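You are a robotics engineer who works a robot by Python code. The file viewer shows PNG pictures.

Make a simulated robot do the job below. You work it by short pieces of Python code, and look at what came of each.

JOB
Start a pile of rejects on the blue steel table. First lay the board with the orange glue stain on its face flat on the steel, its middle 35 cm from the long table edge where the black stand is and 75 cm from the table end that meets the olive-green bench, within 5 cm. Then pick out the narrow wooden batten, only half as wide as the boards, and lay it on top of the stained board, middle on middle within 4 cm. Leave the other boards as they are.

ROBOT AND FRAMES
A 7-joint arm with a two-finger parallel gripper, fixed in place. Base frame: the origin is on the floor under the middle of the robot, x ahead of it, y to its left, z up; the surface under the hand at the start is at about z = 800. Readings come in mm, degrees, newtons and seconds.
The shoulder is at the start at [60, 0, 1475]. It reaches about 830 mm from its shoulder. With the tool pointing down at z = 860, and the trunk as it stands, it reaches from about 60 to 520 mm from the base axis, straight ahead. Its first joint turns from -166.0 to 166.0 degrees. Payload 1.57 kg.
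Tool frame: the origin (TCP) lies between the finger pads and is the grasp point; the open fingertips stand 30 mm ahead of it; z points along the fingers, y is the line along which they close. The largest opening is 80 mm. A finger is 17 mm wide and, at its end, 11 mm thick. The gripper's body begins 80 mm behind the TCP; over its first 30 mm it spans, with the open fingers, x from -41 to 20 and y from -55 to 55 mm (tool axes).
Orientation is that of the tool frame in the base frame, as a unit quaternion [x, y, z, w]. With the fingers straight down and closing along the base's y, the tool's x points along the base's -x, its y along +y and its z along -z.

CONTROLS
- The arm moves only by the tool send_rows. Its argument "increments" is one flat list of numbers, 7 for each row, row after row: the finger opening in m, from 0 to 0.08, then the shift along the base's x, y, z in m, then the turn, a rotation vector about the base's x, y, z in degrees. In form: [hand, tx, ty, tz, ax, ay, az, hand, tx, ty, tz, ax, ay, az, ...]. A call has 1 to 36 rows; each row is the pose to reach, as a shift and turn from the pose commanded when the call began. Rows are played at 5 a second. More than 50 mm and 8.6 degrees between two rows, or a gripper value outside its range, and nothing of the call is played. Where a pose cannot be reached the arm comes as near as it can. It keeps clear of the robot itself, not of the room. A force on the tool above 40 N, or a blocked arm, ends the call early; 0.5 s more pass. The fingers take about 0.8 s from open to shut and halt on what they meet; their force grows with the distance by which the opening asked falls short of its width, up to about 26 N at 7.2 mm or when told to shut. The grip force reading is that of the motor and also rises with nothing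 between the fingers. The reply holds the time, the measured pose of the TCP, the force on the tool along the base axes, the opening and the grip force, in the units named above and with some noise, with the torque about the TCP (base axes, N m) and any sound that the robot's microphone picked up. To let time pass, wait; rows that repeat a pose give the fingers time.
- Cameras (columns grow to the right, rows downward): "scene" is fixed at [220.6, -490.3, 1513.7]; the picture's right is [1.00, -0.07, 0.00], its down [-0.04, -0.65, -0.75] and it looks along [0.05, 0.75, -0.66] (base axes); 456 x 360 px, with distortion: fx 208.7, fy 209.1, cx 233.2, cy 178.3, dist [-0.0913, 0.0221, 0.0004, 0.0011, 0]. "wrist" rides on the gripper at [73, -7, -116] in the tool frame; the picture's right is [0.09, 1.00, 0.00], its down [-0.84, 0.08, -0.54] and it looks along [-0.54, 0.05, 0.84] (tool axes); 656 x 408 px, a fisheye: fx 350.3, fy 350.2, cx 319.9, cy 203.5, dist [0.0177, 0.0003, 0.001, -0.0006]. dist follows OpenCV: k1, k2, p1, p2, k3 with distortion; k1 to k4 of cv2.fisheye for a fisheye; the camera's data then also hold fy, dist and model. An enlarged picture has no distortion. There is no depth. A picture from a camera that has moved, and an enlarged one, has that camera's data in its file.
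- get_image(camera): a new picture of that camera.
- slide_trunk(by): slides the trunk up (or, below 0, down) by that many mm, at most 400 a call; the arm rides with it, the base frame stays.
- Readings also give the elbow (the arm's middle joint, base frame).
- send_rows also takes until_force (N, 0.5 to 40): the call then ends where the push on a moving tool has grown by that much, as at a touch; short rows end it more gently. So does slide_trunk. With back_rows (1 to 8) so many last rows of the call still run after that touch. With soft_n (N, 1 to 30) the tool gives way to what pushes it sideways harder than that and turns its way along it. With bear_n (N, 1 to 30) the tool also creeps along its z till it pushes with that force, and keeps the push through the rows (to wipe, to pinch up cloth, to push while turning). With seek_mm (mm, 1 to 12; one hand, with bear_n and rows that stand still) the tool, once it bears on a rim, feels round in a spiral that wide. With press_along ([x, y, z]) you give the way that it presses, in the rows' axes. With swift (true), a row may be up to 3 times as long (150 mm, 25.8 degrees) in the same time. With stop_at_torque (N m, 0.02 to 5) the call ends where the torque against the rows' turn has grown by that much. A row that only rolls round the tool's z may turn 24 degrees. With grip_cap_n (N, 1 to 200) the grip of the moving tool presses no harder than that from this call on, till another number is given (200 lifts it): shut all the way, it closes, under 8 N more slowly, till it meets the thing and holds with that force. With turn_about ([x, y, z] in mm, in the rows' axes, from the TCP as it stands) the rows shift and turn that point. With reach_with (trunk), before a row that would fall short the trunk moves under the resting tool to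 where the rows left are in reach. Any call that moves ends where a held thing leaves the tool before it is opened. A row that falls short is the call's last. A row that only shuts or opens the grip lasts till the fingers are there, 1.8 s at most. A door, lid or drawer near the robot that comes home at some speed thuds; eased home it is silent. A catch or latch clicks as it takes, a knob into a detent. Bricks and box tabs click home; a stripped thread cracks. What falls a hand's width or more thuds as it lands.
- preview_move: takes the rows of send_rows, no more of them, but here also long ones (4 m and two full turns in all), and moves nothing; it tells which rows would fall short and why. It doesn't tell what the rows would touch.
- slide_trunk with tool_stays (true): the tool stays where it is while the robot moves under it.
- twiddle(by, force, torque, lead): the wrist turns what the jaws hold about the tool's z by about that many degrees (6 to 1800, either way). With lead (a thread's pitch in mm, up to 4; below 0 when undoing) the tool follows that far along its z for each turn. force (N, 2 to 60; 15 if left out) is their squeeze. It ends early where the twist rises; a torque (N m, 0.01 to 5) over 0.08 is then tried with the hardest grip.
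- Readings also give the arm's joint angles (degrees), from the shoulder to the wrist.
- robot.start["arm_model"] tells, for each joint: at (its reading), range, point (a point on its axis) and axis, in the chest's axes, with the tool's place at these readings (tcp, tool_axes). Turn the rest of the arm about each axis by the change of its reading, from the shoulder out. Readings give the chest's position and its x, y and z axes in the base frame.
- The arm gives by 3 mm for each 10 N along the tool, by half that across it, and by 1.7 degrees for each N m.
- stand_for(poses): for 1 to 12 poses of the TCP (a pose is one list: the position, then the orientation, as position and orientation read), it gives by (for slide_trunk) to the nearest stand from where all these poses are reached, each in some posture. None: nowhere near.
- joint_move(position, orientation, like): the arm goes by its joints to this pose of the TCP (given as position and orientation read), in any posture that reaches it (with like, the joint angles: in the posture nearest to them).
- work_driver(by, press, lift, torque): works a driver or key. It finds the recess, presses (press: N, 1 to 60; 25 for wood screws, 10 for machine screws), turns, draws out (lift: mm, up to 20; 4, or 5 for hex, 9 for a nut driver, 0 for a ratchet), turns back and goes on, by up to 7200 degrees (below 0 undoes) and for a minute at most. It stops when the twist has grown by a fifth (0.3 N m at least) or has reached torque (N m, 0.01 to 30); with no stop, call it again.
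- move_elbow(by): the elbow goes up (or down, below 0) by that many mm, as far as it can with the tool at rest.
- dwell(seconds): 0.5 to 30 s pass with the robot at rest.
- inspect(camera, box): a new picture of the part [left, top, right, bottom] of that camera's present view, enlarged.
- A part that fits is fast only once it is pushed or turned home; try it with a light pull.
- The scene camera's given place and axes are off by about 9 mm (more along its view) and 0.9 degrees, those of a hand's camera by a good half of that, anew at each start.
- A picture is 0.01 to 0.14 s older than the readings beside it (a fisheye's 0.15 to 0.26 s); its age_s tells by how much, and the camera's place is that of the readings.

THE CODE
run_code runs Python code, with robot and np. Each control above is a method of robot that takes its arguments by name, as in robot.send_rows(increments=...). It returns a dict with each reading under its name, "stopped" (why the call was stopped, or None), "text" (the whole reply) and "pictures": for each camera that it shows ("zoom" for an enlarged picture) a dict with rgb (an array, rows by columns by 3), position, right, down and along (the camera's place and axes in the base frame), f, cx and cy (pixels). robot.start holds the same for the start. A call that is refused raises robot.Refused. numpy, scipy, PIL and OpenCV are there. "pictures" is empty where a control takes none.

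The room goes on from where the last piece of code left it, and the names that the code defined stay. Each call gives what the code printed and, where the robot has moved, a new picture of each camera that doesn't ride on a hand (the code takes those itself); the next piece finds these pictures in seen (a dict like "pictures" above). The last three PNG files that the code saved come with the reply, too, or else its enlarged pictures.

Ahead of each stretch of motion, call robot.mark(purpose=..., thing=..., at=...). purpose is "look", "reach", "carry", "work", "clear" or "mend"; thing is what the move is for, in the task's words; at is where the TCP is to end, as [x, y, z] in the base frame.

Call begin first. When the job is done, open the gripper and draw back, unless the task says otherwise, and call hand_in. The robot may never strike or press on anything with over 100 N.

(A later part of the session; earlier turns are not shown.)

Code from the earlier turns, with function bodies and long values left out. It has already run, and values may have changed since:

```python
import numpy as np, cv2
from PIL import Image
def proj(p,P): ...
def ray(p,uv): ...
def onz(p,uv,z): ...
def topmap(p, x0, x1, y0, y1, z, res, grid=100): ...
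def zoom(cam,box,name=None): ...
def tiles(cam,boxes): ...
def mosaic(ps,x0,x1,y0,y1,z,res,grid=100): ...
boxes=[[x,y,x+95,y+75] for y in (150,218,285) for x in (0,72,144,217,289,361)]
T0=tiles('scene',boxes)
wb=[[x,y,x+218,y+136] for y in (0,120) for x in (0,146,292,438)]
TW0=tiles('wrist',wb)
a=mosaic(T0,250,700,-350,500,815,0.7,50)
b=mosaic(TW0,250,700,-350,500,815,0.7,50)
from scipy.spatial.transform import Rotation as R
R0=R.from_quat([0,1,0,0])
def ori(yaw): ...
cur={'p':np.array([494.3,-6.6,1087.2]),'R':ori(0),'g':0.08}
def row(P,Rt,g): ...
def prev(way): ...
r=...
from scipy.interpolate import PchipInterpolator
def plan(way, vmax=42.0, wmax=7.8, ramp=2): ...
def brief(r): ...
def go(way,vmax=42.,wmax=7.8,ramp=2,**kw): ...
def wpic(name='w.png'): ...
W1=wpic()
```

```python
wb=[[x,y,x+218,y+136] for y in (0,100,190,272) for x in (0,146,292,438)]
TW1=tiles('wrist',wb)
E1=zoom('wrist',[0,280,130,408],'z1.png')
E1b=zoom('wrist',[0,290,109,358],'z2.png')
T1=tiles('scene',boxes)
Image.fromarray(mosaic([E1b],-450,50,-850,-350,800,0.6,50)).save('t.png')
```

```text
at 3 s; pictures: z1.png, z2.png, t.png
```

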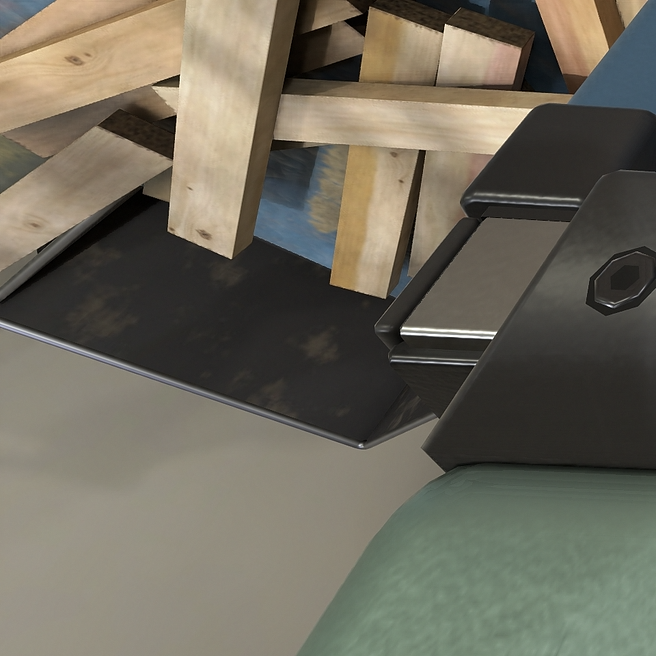

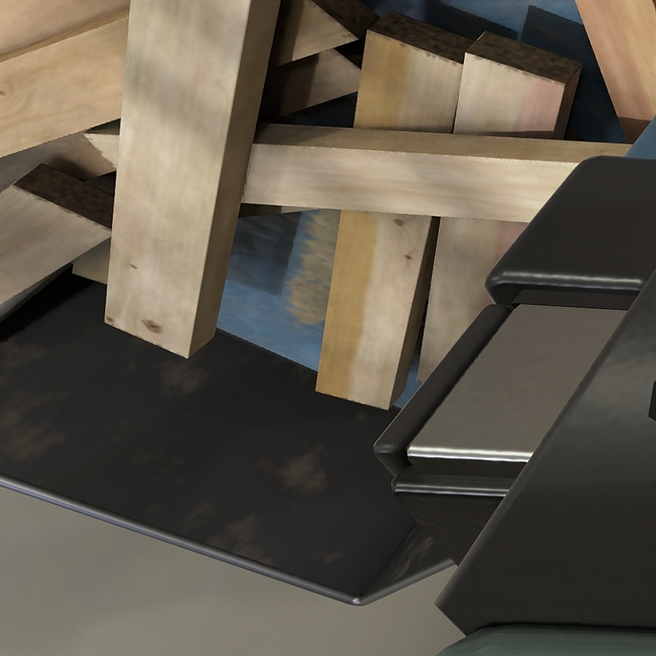

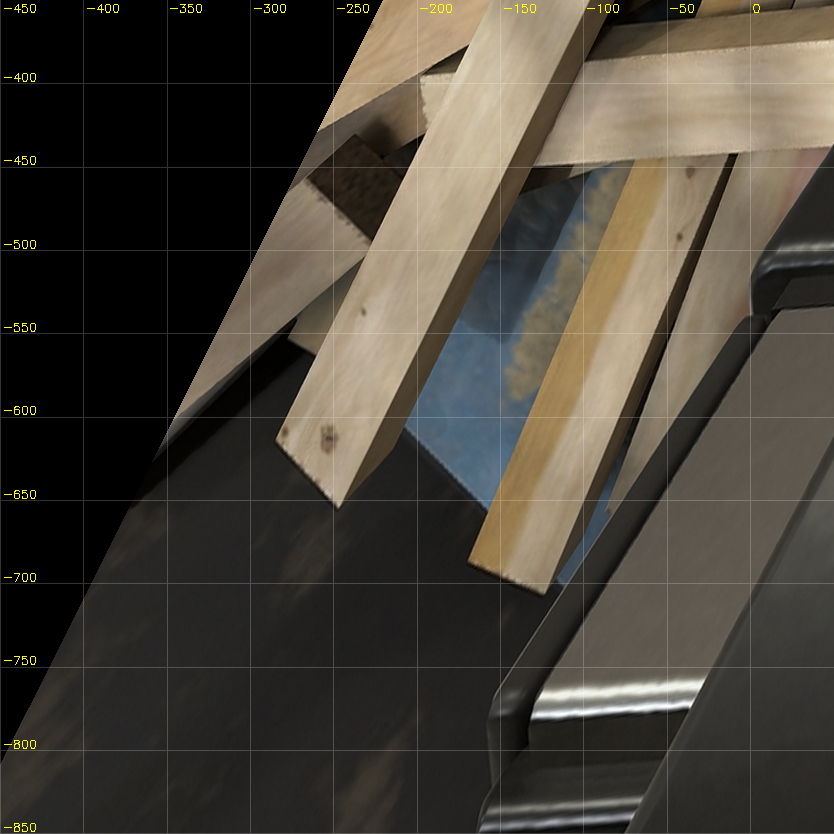

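```python
r2=go([([450,238,1050],ori(-123),0.08)])
W2=wpic(); print({k:v for k,v in W2.items() if k!='rgb'})
Image.fromarray(topmap(W2,-1400,1400,-1600,600,800,2.5,200)).save('t.png')
E2=zoom('wrist',[0,260,148,408],'z1.png')
```

```text
7 rows; stopped: None
time: 4.9
position: [452.0, 236.3, 1050.3]
orientation: [0.878, 0.478, 0.0, 0.003]
contact_force: [0.0, 0.8, 0.1]
moment: [0.01, 0.03, -0.02]
finger_gap: 80.2
grip_force: 0.1
joint angles: [-12.4, 28.6, -27.5, 79.9, 12.9, -105.4, 163.4]
elbow: [220.1, 45.8, 1223.2]
joints allow a turn about the tool's z of: [10.0, -360.0]
trunk travel left (down, up): [-850.0, 140.0]
chest position: [0.5, -0.3, 1476.4]
chest axes: [[1.0, 0.0, -0.0001], [0.0, 1.0, 0.0], [0.0001, 0.0, 1.0]]
{'position': array([ 486.4,  301.2, 1166.9]), 'right': array([ 0.8852, -0.4653,  0.003 ]), 'down': array([-0.3918, -0.7417,  0.5444]), 'along': array([-0.2511, -0.483 , -0.8388]), 'f': 350.3, 'cx': 319.9, 'cy': 203.5, 'fy': 350.2, 'dist': array([ 0.0177,  0.0003,  0.001 , -0.0006]), 'model': 'fisheye', 'age_s': 0.18}
at 5 s; pictures: scene, w.png, t.png, z1.png
```

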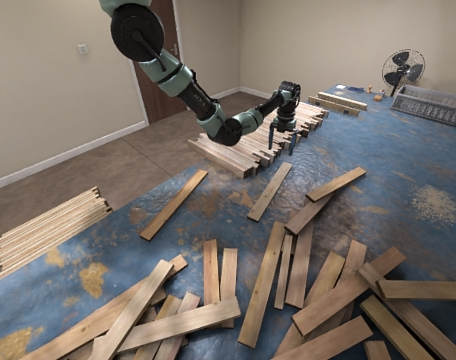

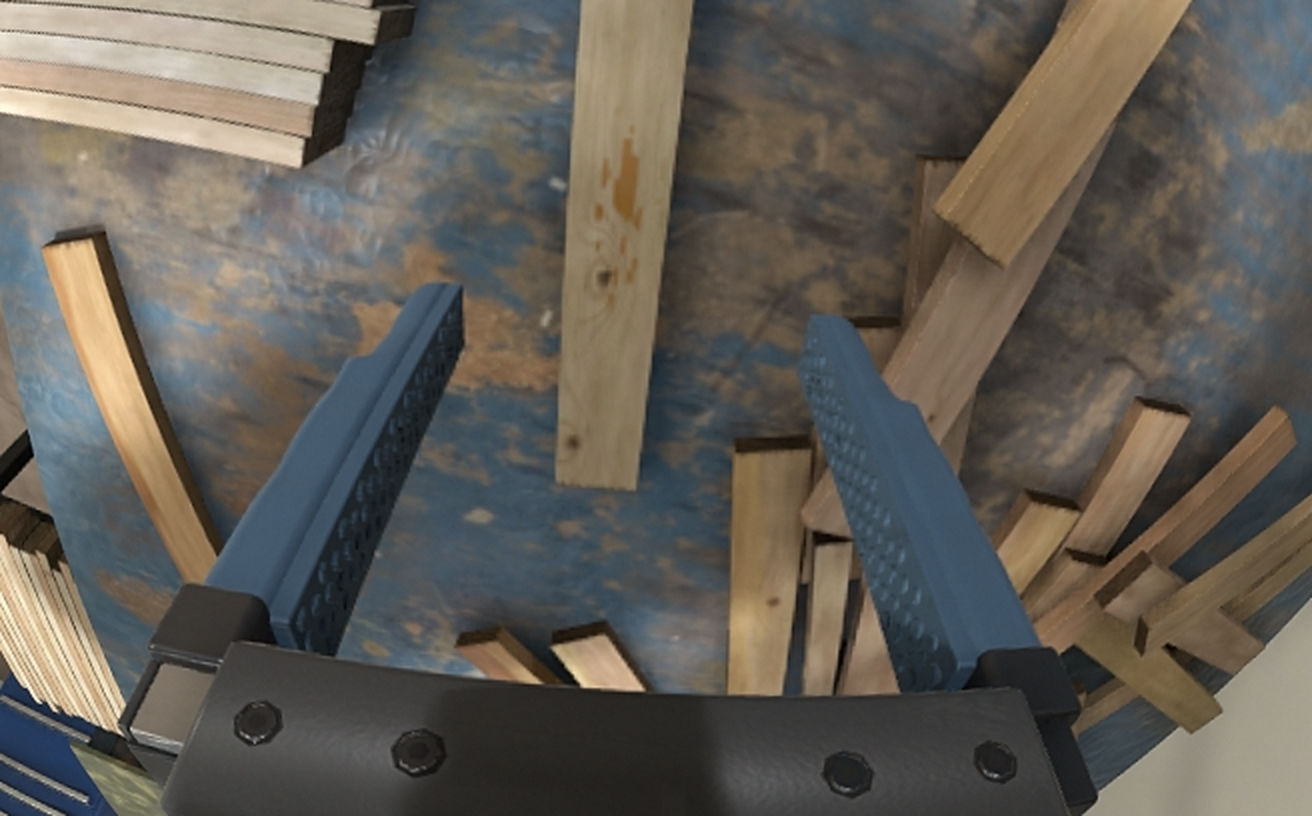

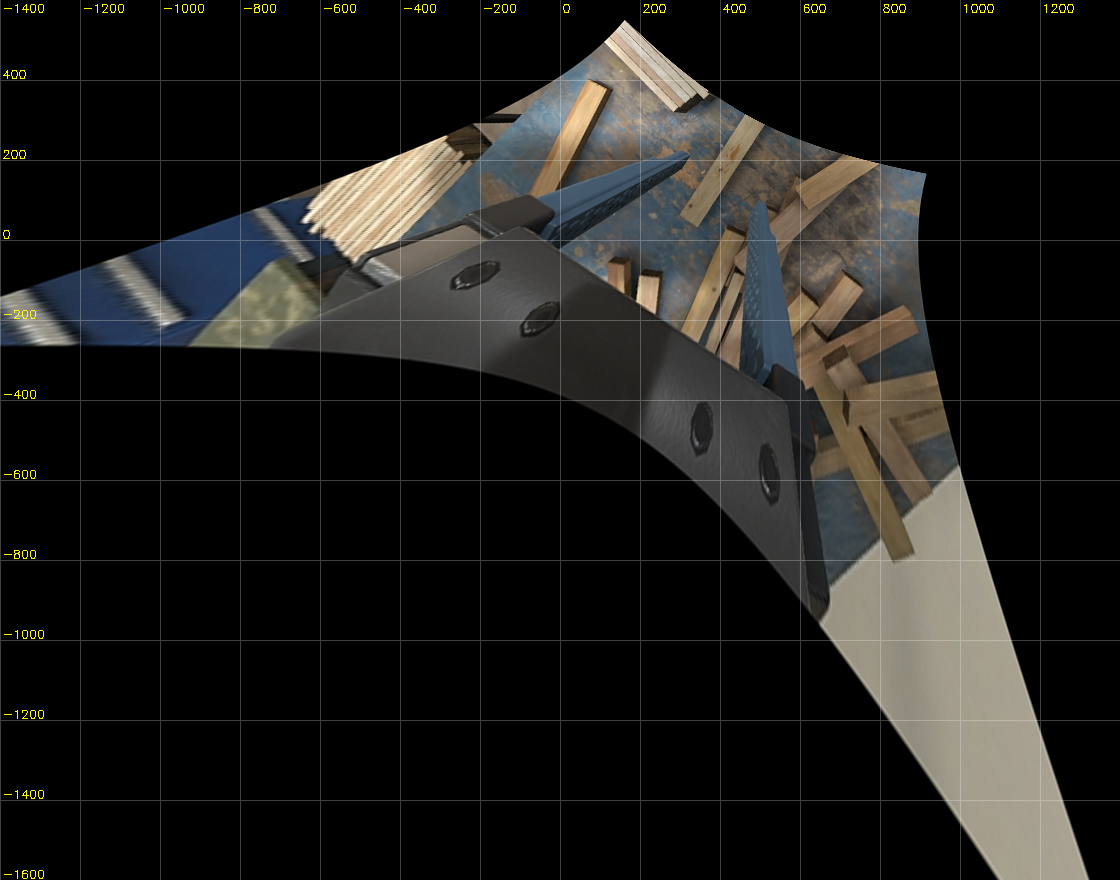

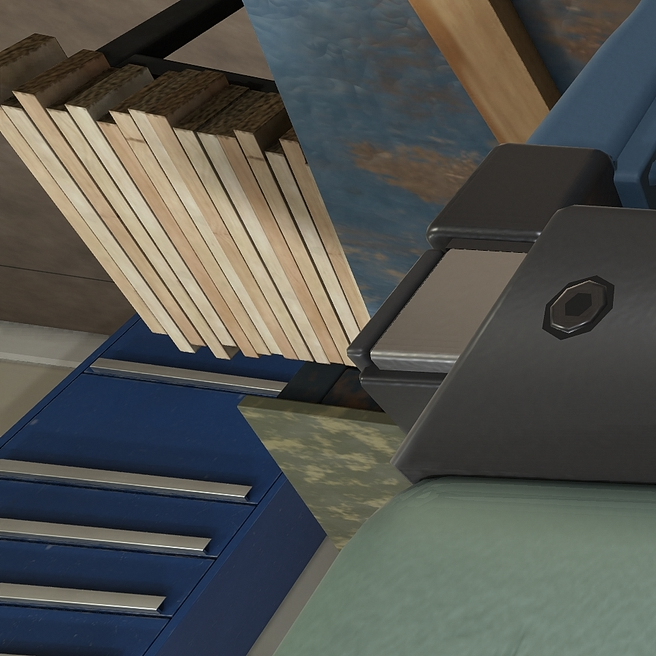

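```python
TW2=tiles('wrist',wb)
T2=tiles('scene',boxes+[[x,95,x+95,170] for x in (120,200,280)])
views={'S':T2,'W0':TW0,'W1':TW1,'W2':TW2}
EXT=(-500,1100,-700,700); RES=0.7
def feats(ps,ext=EXT,res=RES,z=808):
    im=mosaic(ps,*ext,z,res,0); g=cv2.cvtColor(im,cv2.COLOR_RGB2GRAY)
    mask=cv2.erode((im.sum(-1)>0).astype(np.uint8),np.ones((15,15)))
    out=[]
    rb=np.clip(128+ 300*(im[...,0].astype(float)-im[...,2])/(im[...,0].astype(float)+im[...,2]+20),0,255).astype(np.uint8)
    for ch in (cv2.createCLAHE(3,(16,16)).apply(g),rb):
        k,d=cv2.SIFT_create(contrastThreshold=0.015).detectAndCompute(ch,mask)
        xy=np.array([[ext[0]+q.pt[0]*res,ext[3]-q.pt[1]*res,z] for q in k]); ang=np.array([q.angle for q in k])
        out.append((xy,d,ang))
    return out
F={k:feats(v) for k,v in views.items()}
def match(a,b,maxd=70):
    o=[]
    for (xa,da,aa),(xb,db,ab) in zip(F[a],F[b]):
        for m,n in cv2.BFMatcher().knnMatch(da,db,k=2):
            if m.distance<0.75*n.distance and np.linalg.norm(xa[m.queryIdx]-xb[m.trainIdx])<maxd and abs((aa[m.queryIdx]-ab[m.trainIdx]+180)%360-180)<15:
                o.append(np.r_[xa[m.queryIdx],xb[m.trainIdx]])
    return np.unique(np.array(o).reshape(-1,6),axis=0)
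import itertools
M={(a,b):match(a,b) for a,b in itertools.combinations(views,2)}
print({k:len(v) for k,v in M.items()})
for k,v in views.items(): print(k,np.std([p['position'] for p in v],0),np.std([p['along'] for p in v],0))
```

```text
{('S', 'W0'): 1502, ('S', 'W1'): 2536, ('S', 'W2'): 1733, ('W0', 'W1'): 1618, ('W0', 'W2'): 1569, ('W1', 'W2'): 2717}
S [2.84217094e-14 5.68434189e-14 4.54747351e-13] [2.08166817e-17 3.33066907e-16 0.00000000e+00]
W0 [5.68434189e-14 1.77635684e-15 0.00000000e+00] [1.11022302e-16 0.00000000e+00 1.11022302e-16]
W1 [1.13686838e-13 2.84217094e-14 0.00000000e+00] [1.38777878e-17 2.22044605e-16 3.33066907e-16]
W2 [1.13686838e-13 5.68434189e-14 2.27373675e-13] [5.55111512e-17 1.11022302e-16 2.22044605e-16]
at 5 s; pictures: 127_zoom.png, 128_zoom.png, 129_zoom.png
```

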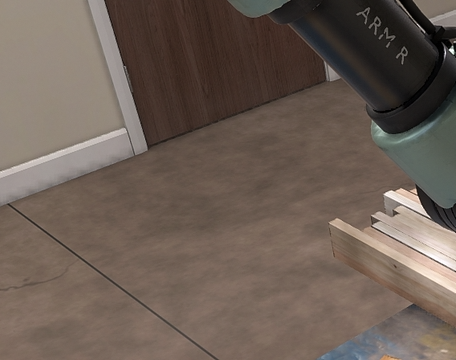

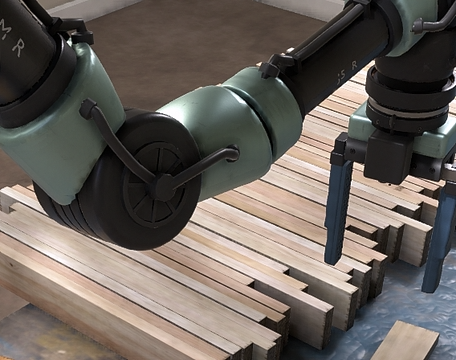

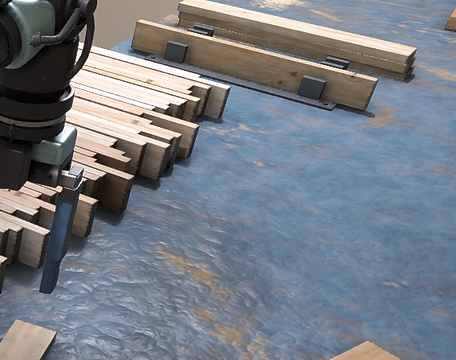

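```python
from scipy.optimize import least_squares
def basis(p):
    B=np.stack([p['right'],p['down'],p['along']],1); u,_,vt=np.linalg.svd(B); return u@vt
def camp(x,k,keys):
    p=views[k][0]; B=basis(p); C=np.array(p['position'],float)
    if k=='S': return C+B@x[0:3], B@R.from_rotvec(x[3:6],degrees=True).as_matrix()
    C=C+B@x[6:9]; B=B@R.from_rotvec(x[9:12],degrees=True).as_matrix()
    i=13+6*keys.index(k)
    return C+x[i:i+3], R.from_rotvec(x[i+3:i+6],degrees=True).as_matrix()@B
def local(k,P):
    p=views[k][0]; d=(P-p['position'])@basis(p); return d/np.linalg.norm(d,axis=1,keepdims=True)
def tri2(Ca,da,Cb,db):
    w=Ca-Cb; b=(da*db).sum(1); d=da@w; e=db@w; den=1-b*b
    s=(b*e-d)/den; t=(e-b*d)/den
    n=np.cross(da,db); n/=np.linalg.norm(n,axis=1,keepdims=True)
    return (Ca+da*s[:,None]+Cb+db*t[:,None])/2, n@w
def solve(x0=None,plane=None):
    keys=[k for k in views if k!='S']
    L={k:(local(k[0],v[:,:3]),local(k[1],v[:,3:])) for k,v in M.items() if len(v)>20}
    def ev(x):
        o={}
        for k,(la,lb) in L.items():
            Ca,Ba=camp(x,k[0],keys); Cb,Bb=camp(x,k[1],keys)
            o[k]=tri2(Ca,la@Ba.T,Cb,lb@Bb.T)
        return o
    sig=np.r_[[6,6,10],[.55]*3,[3.5,3.5,5],[.35]*3,[20],([0.8]*3+[0.1]*3)*len(keys)]
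    def res(x):
        o=ev(x); r=[]
        for k,(P,e) in o.items():
            r.append(e/0.5)
            if plane is not None and k in plane: r.append((P[plane[k],2]-800-x[12])/1.0)
        r=np.concatenate(r); r=np.sign(r)*np.sqrt(np.log1p(r*r))
        return np.r_[r*0.5,x/sig]
    x=np.zeros(len(sig))
    if x0 is not None: x[:len(x0)]=x0
    s=least_squares(res,x,x_scale=sig)
    cov=np.linalg.inv(s.jac.T@s.jac)
    return s.x,ev(s.x),np.sqrt(np.diag(cov)),keys
np.set_printoptions(precision=2,suppress=True,linewidth=160)
X,O,sd,keys=solve()
print(X[:13],X[13:].reshape(-1,6),sd[:13],sep='\n')
plane={}
for k,(P,e) in O.items():
    ok=np.abs(e)<1; z=P[ok,2]; h,b=np.histogram(z,np.arange(780,850,2)); print(k,ok.mean().round(2),np.median(np.abs(e)).round(2),h)
    z0=b[np.argmax(h[:15])]+1; m=ok&(np.abs(P[:,2]-z0)<5)
    for it in range(4):
        A=np.c_[P[:,0]-400,P[:,1]-100,np.ones(len(P))]; c=np.linalg.lstsq(A[m],P[m,2],rcond=None)[0]; m=ok&(np.abs(A@c-P[:,2])<2)
    print(c*[1000,1000,1],m.sum()); plane[k]=m
X,O,sd,keys=solve(X,plane)
print(X[:13],X[13:].reshape(-1,6),sd[:13],sep='\n')
```

```text
[ 9.35 -1.42 22.16  0.23 -0.97 -0.54  5.85  3.36  1.01 -0.22 -0.46  0.08 -0.  ]
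[[ 0.13  0.61 -0.1  -0.06 -0.01 -0.13]
 [-1.3  -0.35 -0.6   0.06 -0.06 -0.08]
 [ 1.   -0.37  0.77 -0.04  0.06  0.19]]
[ 3.24  3.25  5.8   0.07  0.19  0.17  1.1   2.19  3.23  0.07  0.15  0.21 20.  ]
('S', 'W0') 0.96 0.18 [  0   0   2   0   0   1   1   1   3   3   7  18  23  54 136 714 144  29  20   8   8   8  43  70   1   3   6   3  18  11  13   4   2   5]
[  2.08  -0.49 810.53] 922
('S', 'W1') 0.97 0.15 [   0    0    0    0    0    0    0    0    0    0    0    0    0    0   40 2026   70    2    1    0    0    0   53   98    2    4   10   32   26   27   30
    4    1    1]
[  1.35  -0.6  810.7 ] 2134
('S', 'W2') 0.96 0.16 [   0    0    0    0    0    0    0    0    0    0    0    0    0    0   70 1314    5    0    1    1    0    0   78  162    0    0    0    0    1    0    1
    2    3    6]
[  1.42  -0.37 810.64] 1389
('W0', 'W1') 0.98 0.13 [   0    0    0    0    0    0    0    0    0    0    0    0    1    0   55 1164   40    6    3    0    1    2   25  102   12    2    3    4   20   17   15
   10    3   13]
[  0.32  -1.25 810.87] 1250
('W0', 'W2') 0.97 0.13 [   0    0    0    0    0    0    0    0    0    0    0    0    0    2   23 1268   10    0    0    0    0    0   18  137    4    1    1    3    0    1    6
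   13    2    8]
[  0.69  -0.71 810.73] 1298
('W1', 'W2') 0.98 0.11 [   0    0    0    0    0    0    0    0    0    0    0    0    0   13  326 1861  101    7    1    1    0    2   75  130    5    4    3    3    5    4    7
    5    6   18]
[  1.59   0.13 810.43] 2242
[13.39 -3.25 32.39  0.26 -0.99 -0.44  7.39  4.28  2.57 -0.19 -0.51  0.1  15.56]
[[ 0.34  0.71 -0.31  0.02  0.04 -0.12]
 [-1.9   0.01 -0.77  0.06 -0.02 -0.09]
 [ 1.32 -0.89  1.15 -0.06  0.12  0.18]]
[3.17 3.1  5.74 0.01 0.18 0.16 1.09 2.14 3.18 0.06 0.14 0.21 4.5 ]
at 5 s; pictures: none, as the robot has not moved
```

```python
def solve(x0=None,plane=None,zsig=20,zprior=0,extra=None):
    keys=[k for k in views if k!='S']
    L={k:(local(k[0],v[:,:3]),local(k[1],v[:,3:])) for k,v in M.items() if len(v)>20}
    def ev(x):
        o={}
        for k,(la,lb) in L.items():
            Ca,Ba=camp(x,k[0],keys); Cb,Bb=camp(x,k[1],keys)
            P,e=tri2(Ca,la@Ba.T,Cb,lb@Bb.T)
            D=np.hypot(np.linalg.norm(P-Ca,axis=1),np.linalg.norm(P-Cb,axis=1))/800
            o[k]=(P,e/D,D)
        return o
    sig=np.r_[[5,5,9],[.55]*3,[3,3,5],[.35]*3,[zsig],([0.7]*3+[0.1]*3)*len(keys)]
    mu=np.zeros(len(sig)); mu[12]=zprior
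    def res(x):
        o=ev(x); r=[]
        for k,(P,e,D) in o.items():
            r.append(e/0.4)
            if plane is not None and k in plane: r.append((P[plane[k],2]-800-x[12])/0.8/D[plane[k]])
        r=np.concatenate(r); r=np.sign(r)*np.sqrt(np.log1p(r*r))
        return np.r_[r*0.4,(x-mu)/sig,extra(x,keys) if extra else []]
    x=np.zeros(len(sig))
    if x0 is not None: x[:len(x0)]=x0
    s=least_squares(res,x,x_scale=sig)
    cov=np.linalg.inv(s.jac.T@s.jac)
    return s.x,ev(s.x),np.sqrt(np.diag(cov)),keys
X,O,sd,keys=solve(X,plane)
print(X[:13],X[13:].reshape(-1,6),sd[:13],sep='\n')
def fix(p,k=None):
    q=dict(p); B=basis(p); C=np.array(p['position'],float)
    if k=='S': C=C+B@X[0:3]; B=B@R.from_rotvec(X[3:6],degrees=True).as_matrix()
    else:
        C=C+B@X[6:9]; B=B@R.from_rotvec(X[9:12],degrees=True).as_matrix()
        if k in keys:
            i=13+6*keys.index(k); C=C+X[i:i+3]; B=R.from_rotvec(X[i+3:i+6],degrees=True).as_matrix()@B
    q['position']=C; q['right'],q['down'],q['along']=B.T
    return q
def V(k): return [fix(p,k) for p in views[k]]
ZT=800+X[12]
for k,(P,e,D) in O.items():
    t=(P[:,:2]-[452,238])@np.array([[np.cos(.99),-np.sin(.99)],[np.sin(.99),np.cos(.99)]])
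    m=(abs(t[:,0])<220)&(abs(t[:,1])<17)&(abs(e)<1); print(k,m.sum(),np.median(P[m,2])-ZT if m.sum() else None)
Image.fromarray(np.hstack([mosaic(V(k),280,640,0,470,ZT+16,0.7,50) for k in ('S','W0','W2')])).save('t.png')
G2=zoom('scene',[250,105,326,165],'z1.png')
FZ=zoom('wrist',[190,110,460,278],'z2.png')
```

```text
[ 2.74  2.97  2.67  0.27 -1.08 -0.52  2.85  1.07 -1.43 -0.19 -0.45  0.    0.77]
[[-0.29  0.39  0.13  0.02  0.03 -0.12]
 [-0.02 -0.97 -0.26  0.06 -0.02 -0.09]
 [ 0.26  0.61  0.18 -0.05  0.12  0.19]]
[2.93 2.79 5.24 0.02 0.17 0.15 0.99 1.91 2.9  0.06 0.13 0.19 3.99]
('S', 'W0') 71 16.11891574987078
('S', 'W1') 42 16.01264326166745
('S', 'W2') 74 16.241414866810715
('W0', 'W1') 78 16.32109101656704
('W0', 'W2') 112 16.310803454508346
('W1', 'W2') 91 16.27621729844566
at 5 s; pictures: t.png, z1.png, z2.png
```

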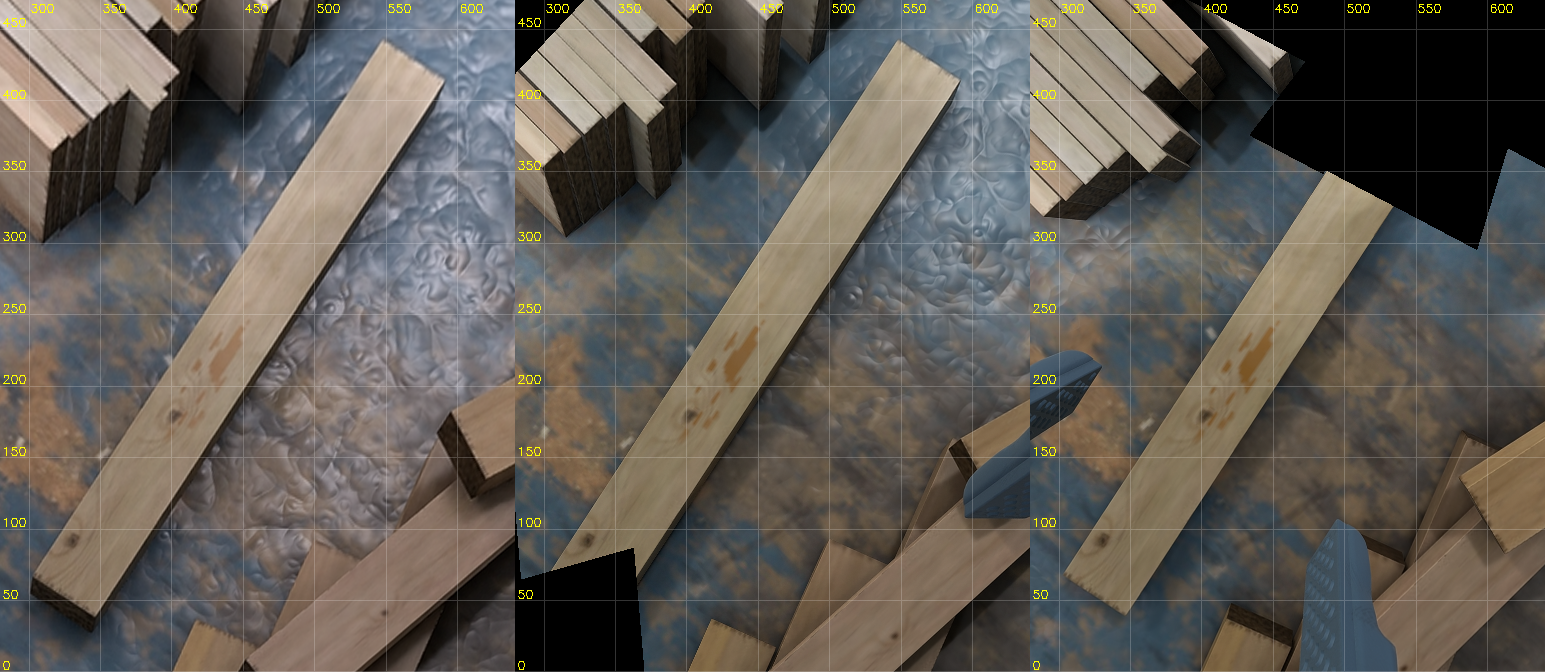

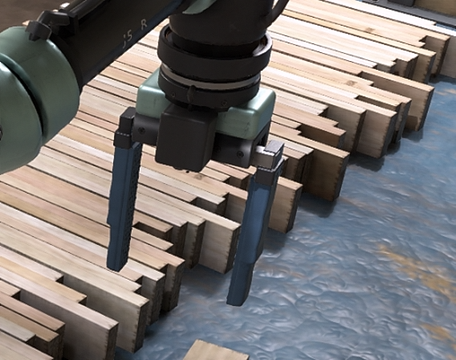

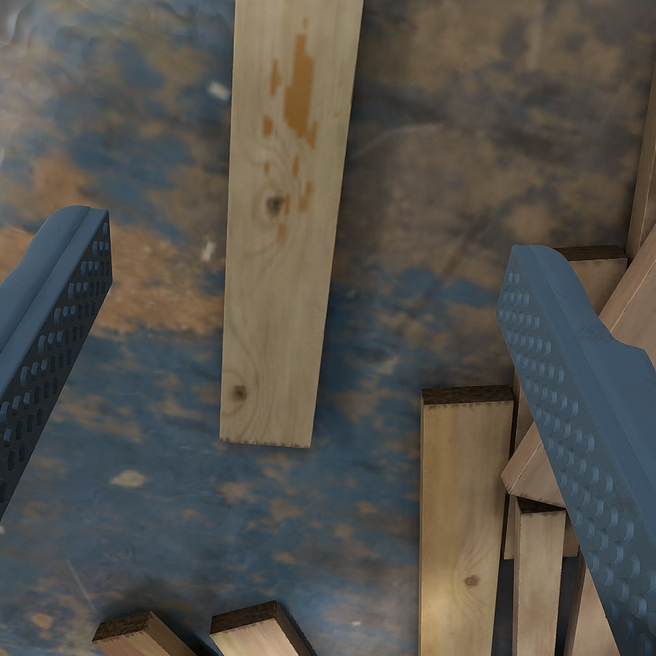

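```python
def tips(r,gap=None):
    g=(r['finger_gap'] if gap is None else gap)/2; Rt=R.from_quat(r['orientation'])
    return np.array(r['position'])+Rt.apply([[sx*8.5,sy*g,30] for sy in (-1,1) for sx in (1,-1)])
print('wrist',proj(fix(FZ),tips(r2)), 'seen (108,210),(112,283),(513,245),(497,313)')
print('scene',proj(fix(G2,'S'),tips(r2)))
a=mosaic(V('S'),-750,250,-450,550,ZT,1.0,100)
Image.fromarray(a).save('t.png')
b=mosaic([fix(E2,'W2')],-900,0,-350,450,ZT,1.0,100); c=mosaic([fix(E1,'W1')],-600,50,-1000,-200,ZT,1.0,100)
Image.fromarray(np.hstack([b,c])).save('t2.png')
print(onz(fix(E1b,'W1'),[[217,329],[317,371],[395,405]],ZT))
print(onz(fix(E2,'W2'),[[237,406],[398,424],[243,396],[385,413],[330,540],[243,0],[368,318]],ZT))
```

```text
wrist [[107.36 202.36]
 [111.91 277.74]
 [503.4  235.25]
 [486.43 307.46]] seen (108,210),(112,283),(513,245),(497,313)
scene [[126.82 263.36]
 [117.99 274.27]
 [231.63 293.01]
 [223.83 304.71]]
[[-224.34 -620.92  800.77]
 [-172.73 -669.06  800.77]
 [-129.93 -711.64  800.77]]
[[ -769.52   -67.13   800.77]
 [ -639.89  -188.12   800.77]
 [ -736.34   -55.15   800.77]
 [ -626.41  -161.18   800.77]
 [-1116.98  -408.41   800.77]
 [ -125.52   295.42   800.77]
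 [ -440.06   -12.12   800.77]]
at 5 s; pictures: t.png, t2.png
```

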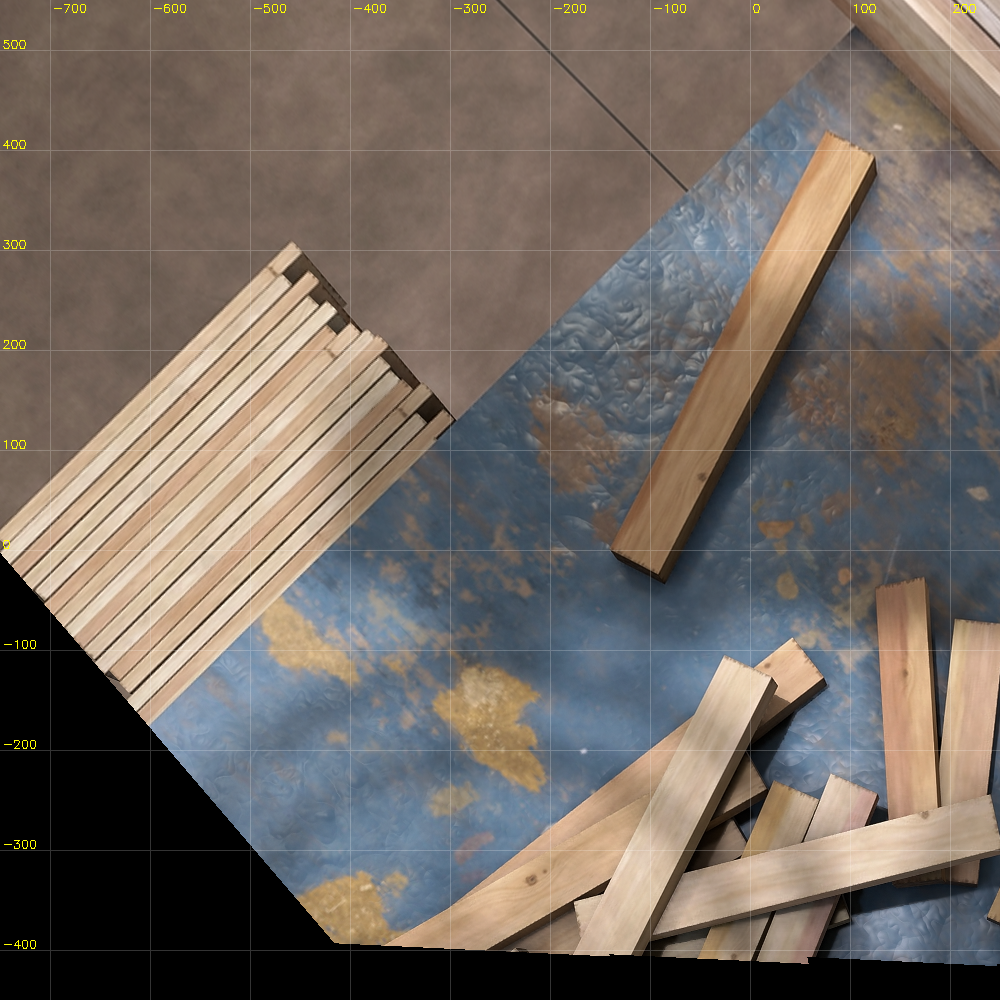

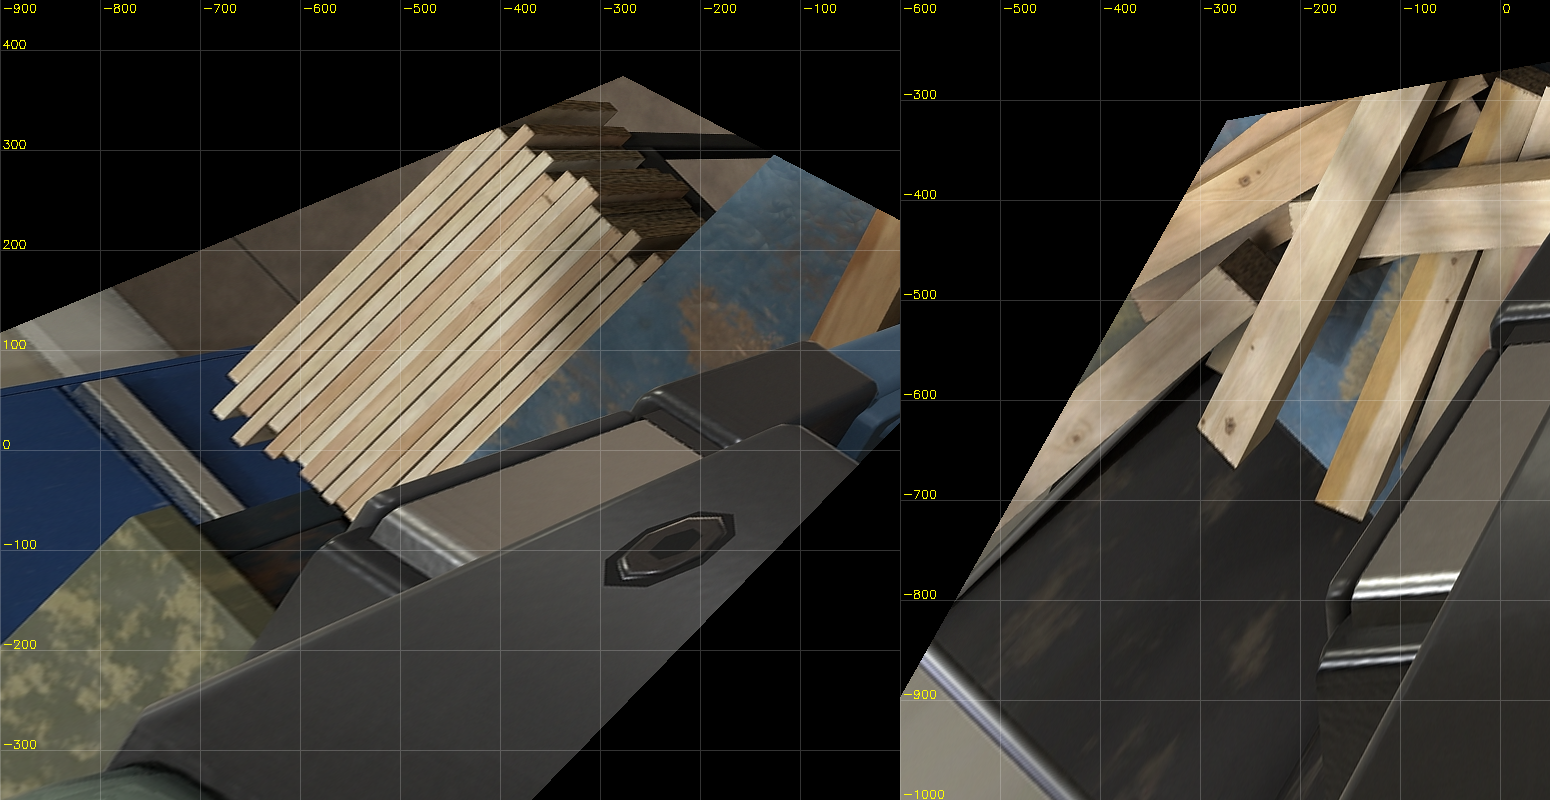

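```python
for dz in (70,90,110,130):
    print(dz,end=' ')
    w=[([448,241,1050-dz],-123.3),([448,241,834],-123.3),([448,241,900],-123.3),([300,160,905],-133),([149,74,890],-143),([149,74,834],-143),([149,74,920],-143),([280,-50,950],-125),([405,-170,940],-110),([405,-170,840],-110),([405,-170,930],-110),([149,74,910],-143),([149,74,850],-143),([149,74,930],-143)]
    prev([([p[0],p[1],p[2]+dz],y) for p,y in w])
im=mosaic(V('S'),-200,650,-250,500,ZT+16,0.8,50)
def rect(c,ang,L,W):
    u=np.array([np.cos(np.radians(ang)),np.sin(np.radians(ang))]); n=np.array([-u[1],u[0]])
    return np.array([np.array(c)+a*u*L/2+b*n*W/2 for a,b in ((1,1),(1,-1),(-1,-1),(-1,1))])
for c,a in (([149,74],37),([448,241],56.7)):
    q=rect(c,a,447,52); cv2.polylines(im,[np.c_[(q[:,0]+200)/.8,(500-q[:,1])/.8].round().astype(np.int32)],True,(0,255,0),1)
Image.fromarray(im).save('t.png')
```

```text
70 every row is in reach
90 every row is in reach
110 every row is in reach
130 would fall short: row 14 (row 14: joint 4 at its end (1 is at the shoulder); short by 9.0 mm and 0.0 degrees; the last pose is in reach with the trunk moved by 50.0 mm; with reach_with the robot looks for a place from which the rows are in reach)
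at 5 s; pictures: scene, t.png
```

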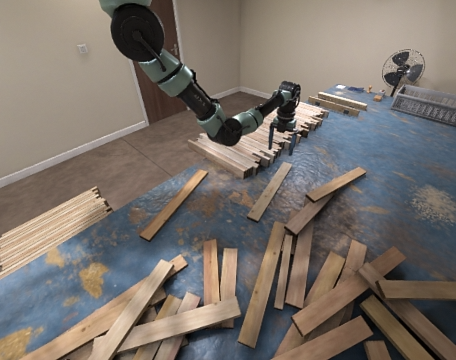

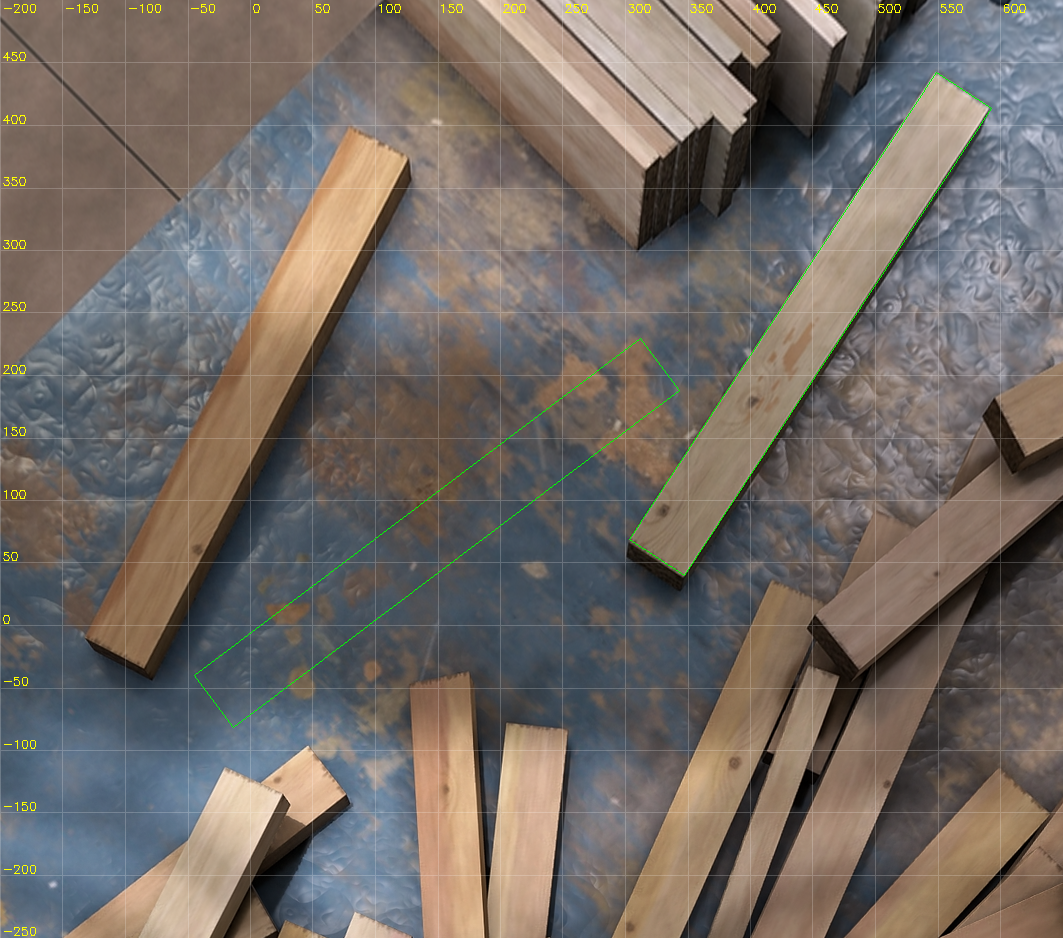

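```python
robot.mark(purpose='reach',thing='board with the orange glue stain',at=[448,241,834])
r3=robot.slide_trunk(by=-90); brief(r3)
cur['p']=cur['p']+[0,0,-90]
views['W3']=tiles('wrist',wb)
assert np.linalg.norm(np.array(r3['position'])-cur['p'])<8
r4=go([([448,241,900],ori(-123.3),0.08),([448,241,834],ori(-123.3),0.08)],vmax=28,ramp=3)
W4=wpic()
G4=zoom('scene',[232,155,308,215],'z1.png')
```

```text
time: 6.6
position: [451.7, 236.1, 961.2]
orientation: [0.878, 0.479, 0.001, 0.002]
contact_force: [0.3, 0.6, 0.8]
moment: [0.01, 0.01, 0.03]
finger_gap: 80.2
grip_force: 0.1
joint angles: [-11.2, 28.9, -29.3, 80.1, 13.9, -105.3, 164.0]
elbow: [221.8, 44.8, 1136.5]
trunk travel left (down, up): [-760.0, 230.0]
chest position: [1.0, -1.2, 1386.4]
chest axes: [[1.0, 0.0, 0.0001], [0.0, 1.0, 0.0], [-0.0001, 0.0, 1.0]]
8 rows; stopped: None
time: 8.6
position: [448.0, 239.6, 836.3]
orientation: [0.88, 0.476, 0.0, -0.001]
contact_force: [-0.4, -0.1, -0.3]
moment: [0.02, -0.01, 0.04]
finger_gap: 80.2
grip_force: 0.0
joint angles: [-15.9, 28.8, -28.3, 55.2, 13.4, -81.3, 162.3]
elbow: [217.3, 60.2, 1136.0]
joints allow a turn about the tool's z of: [10.0, -360.0]
trunk travel left (down, up): [-760.0, 230.0]
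chest position: [1.0, -1.2, 1386.4]
chest axes: [[1.0, 0.0, 0.0], [0.0, 1.0, 0.0], [0.0, 0.0, 1.0]]
at 9 s; pictures: scene, w.png, z1.png
```

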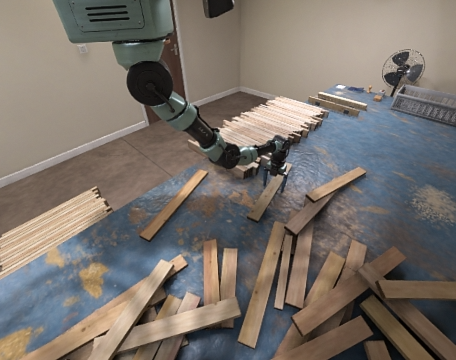

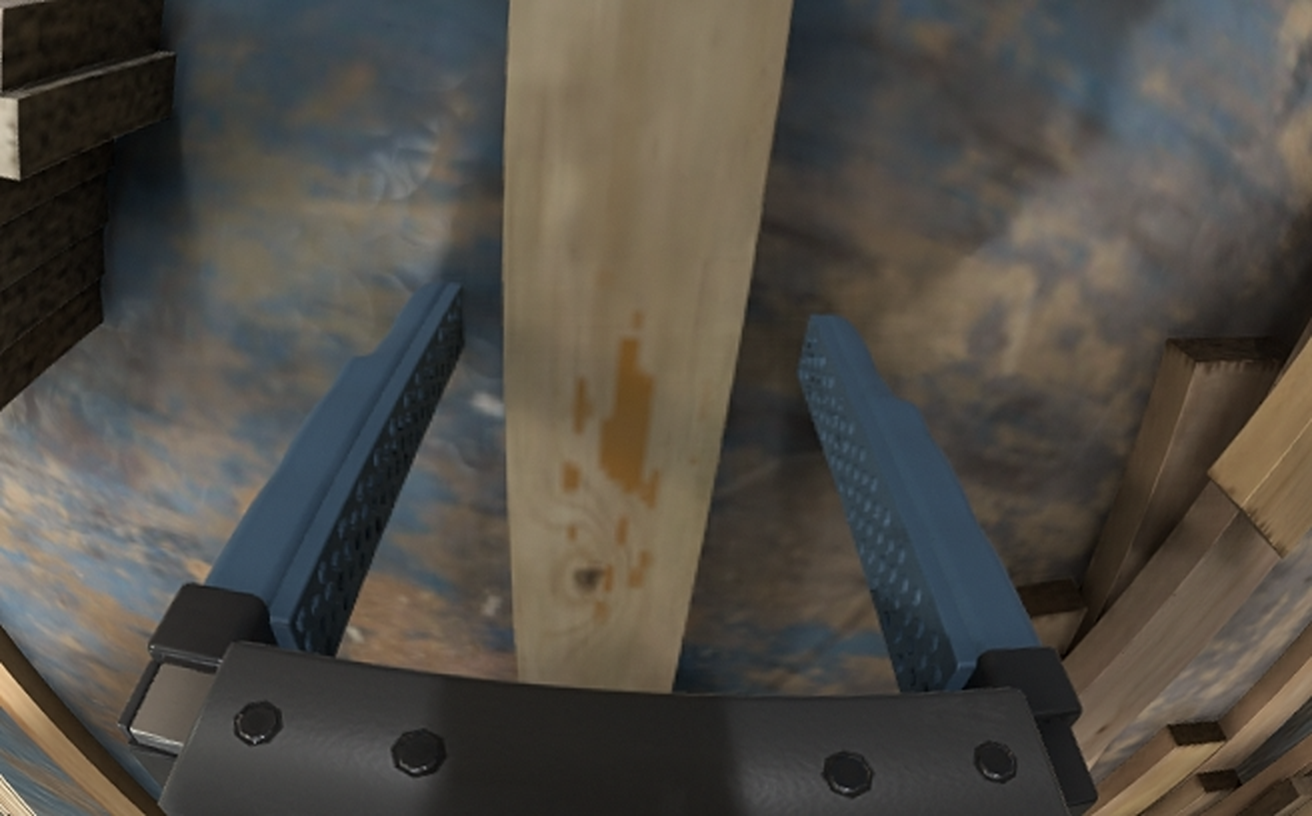

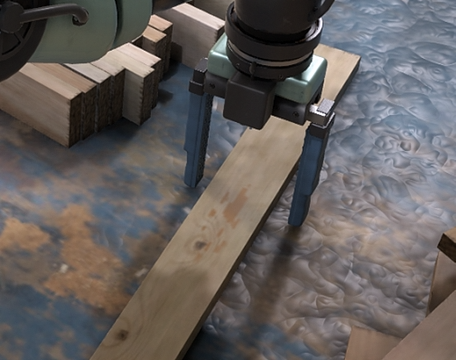

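```python
views['W4']=tiles('wrist',wb)
def addview(k,others,ext=EXT,res=RES):
    global X,O,sd,keys
    F[k]=feats(views[k],ext,res)
    for a in others:
        m=match(a,k)
        if len(m)>20: M[(a,k)]=m
        print(a,k,len(m))
addview('W3',['S','W1','W2']); addview('W4',['S','W0','W2','W3'])
rng=np.random.default_rng(0)
for k in M:
    if len(M[k])>700: M[k]=M[k][rng.choice(len(M[k]),700,replace=False)]
def refit(**kw):
    global X,O,sd,keys,plane,ZT
    X,O,sd,keys=solve(X,**kw)
    z0=None; zs=np.concatenate([P[abs(e)<1,2] for P,e,D in O.values()]); h,b=np.histogram(zs,np.arange(785,812,1)); z0=b[np.argmax(h)]+.5
    plane={k:(abs(e)<1)&(abs(P[:,2]-z0)<3) for k,(P,e,D) in O.items()}
    X[12]=z0-800
    X,O,sd,keys=solve(X,plane,**kw); ZT=800+X[12]
    print(X[:13],X[13:].reshape(-1,6),sd[:13],sep='\n')
refit()
print('wrist',proj(fix(FZ),tips(r2)), 'seen (108,210),(112,283),(513,245),(497,313)')
print('scene',proj(fix(G2,'S'),tips(r2)),proj(fix(G4,'S'),tips(r4)))
im=cv2.resize(G4['rgb'][120:260,160:340],None,fx=6,fy=6,interpolation=cv2.INTER_CUBIC)
for u,v in proj(fix(G4,'S'),tips(r4)): cv2.circle(im,(int((u-160+.5)*6),int((v-120+.5)*6)),3,(255,0,0),-1)
Image.fromarray(im).save('z1.png')
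```

```text
S W3 945
W1 W3 1421
W2 W3 3273
S W4 272
W0 W4 311
W2 W4 745
W3 W4 1067
[ 2.55  3.2   1.46  0.25 -1.1  -0.54  2.67  0.93 -1.67 -0.2  -0.49 -0.    0.03]
[[-0.27  0.38 -0.02  0.05  0.04 -0.07]
 [-0.05 -0.96 -0.46  0.05 -0.06 -0.03]
 [-0.    0.62 -0.04 -0.07  0.08  0.25]
 [-0.15 -0.05  1.02  0.07 -0.04 -0.12]
 [ 0.43  0.05 -0.45 -0.01  0.14 -0.06]]
[2.54 2.65 3.22 0.02 0.16 0.14 0.73 1.87 2.82 0.05 0.12 0.18 3.42]
wrist [[109.26 203.21]
 [113.72 278.42]
 [504.68 236.03]
 [487.69 308.11]] seen (108,210),(112,283),(513,245),(497,313)
scene [[127.42 263.03]
 [118.59 273.93]
 [232.09 292.69]
 [224.3  304.37]] [[201.8  175.85]
 [193.54 187.78]
 [292.37 209.29]
 [284.85 221.96]]
at 9 s; pictures: z1.png
```

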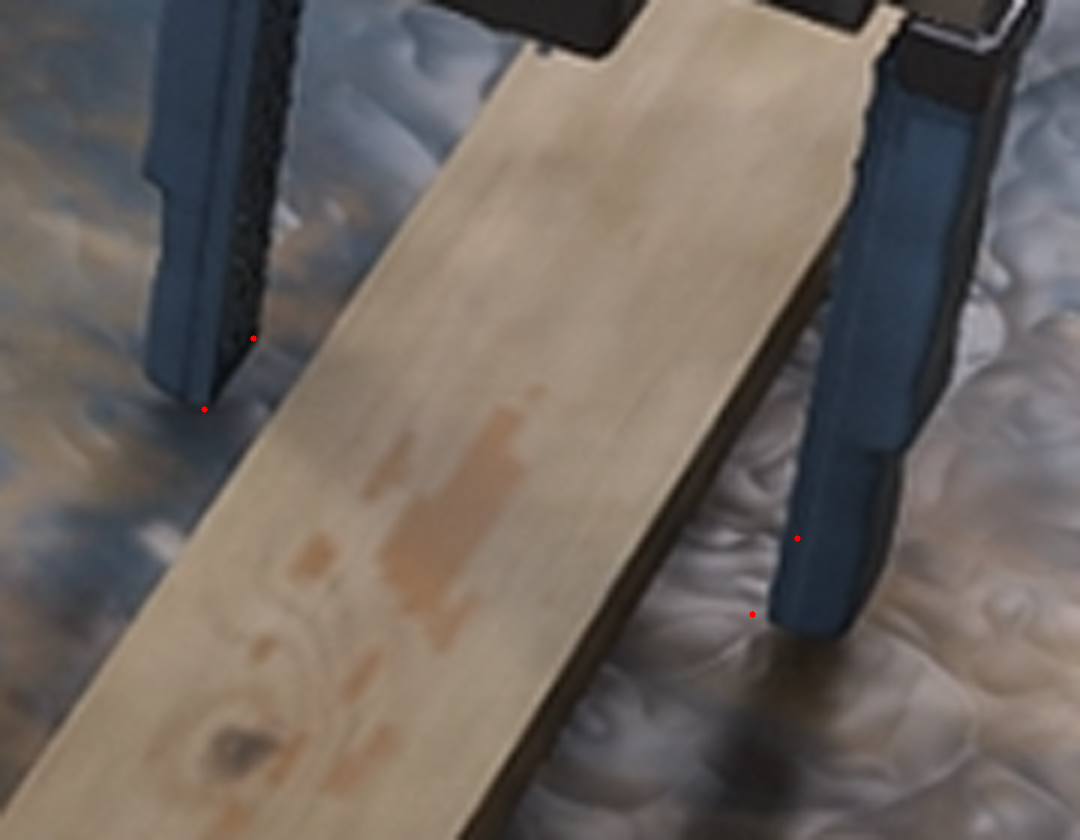

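```python
cur['p']=np.array([448.2,239.8,835.8])
def rows_go(ws,**kw):
    rows=[v for w in ws for v in row(*w)]
    r=robot.send_rows(increments=[float(v) for v in rows],**kw)
    if r['stopped']: cur['p']=np.array(r['position'],float); cur['R']=R.from_quat(r['orientation'])
    else: cur['p']=np.array(ws[-1][0],float); cur['R']=ws[-1][1]
    cur['g']=ws[-1][2]
    print('stopped:',r['stopped']); brief(r); return r
r5=rows_go([([447.8,240.5,833],ori(-123.3),0.066),([447.8,240.5,833],ori(-123.3),0.0)])
assert r5['stopped'] is None and 46<r5['finger_gap']<55 and r5['grip_force']>15
robot.mark(purpose='carry',thing='board with the orange glue stain',at=[149,74,833])
r6=go([([445,238,880],ori(-123.3),0.0),([300,145,900],ori(-135),0.0),([152,75,885],ori(-143),0.0),([149,74,858],ori(-143),0.0)],vmax=36,ramp=3)
W6=wpic()
G6=zoom('scene',[140,170,270,273],'z1.png')
```

```text
stopped: None
time: 9.6
position: [448.8, 238.7, 831.8]
orientation: [0.88, 0.476, 0.0, -0.001]
contact_force: [-0.2, -1.0, -0.4]
moment: [-0.04, 0.02, 0.01]
finger_gap: 52.7
grip_force: 25.9
joint angles: [-16.2, 29.1, -28.2, 54.1, 13.6, -80.5, 162.3]
elbow: [220.9, 61.1, 1137.2]
joints allow a turn about the tool's z of: [10.0, -360.0]
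trunk travel left (down, up): [-760.0, 230.0]
chest position: [1.1, -1.2, 1386.4]
chest axes: [[1.0, 0.0, 0.0], [0.0, 1.0, 0.0], [0.0, 0.0, 1.0]]
15 rows; stopped: stopped in row 9: the held thing left the tool; the commanded pose is now the measured one
time: 11.7
position: [296.2, 141.5, 897.9]
orientation: [0.925, 0.381, 0.002, -0.001]
contact_force: [0.5, -0.1, -1.0]
moment: [-0.01, 0.01, 0.02]
finger_gap: 0.1
grip_force: 18.3
joint angles: [-3.9, -11.1, -23.2, 113.1, -4.5, -102.7, 160.9]
elbow: [27.5, 10.8, 1084.9]
joints allow a turn about the tool's z of: [10.0, -340.0]
trunk travel left (down, up): [-760.0, 230.0]
chest position: [1.5, -1.1, 1386.4]
chest axes: [[1.0, 0.0, -0.0004], [0.0, 1.0, -0.0001], [0.0004, 0.0001, 1.0]]
stopped in row 9: the held thing left the tool; the commanded pose is now the measured one
at 12 s; pictures: scene, w.png, z1.png
```

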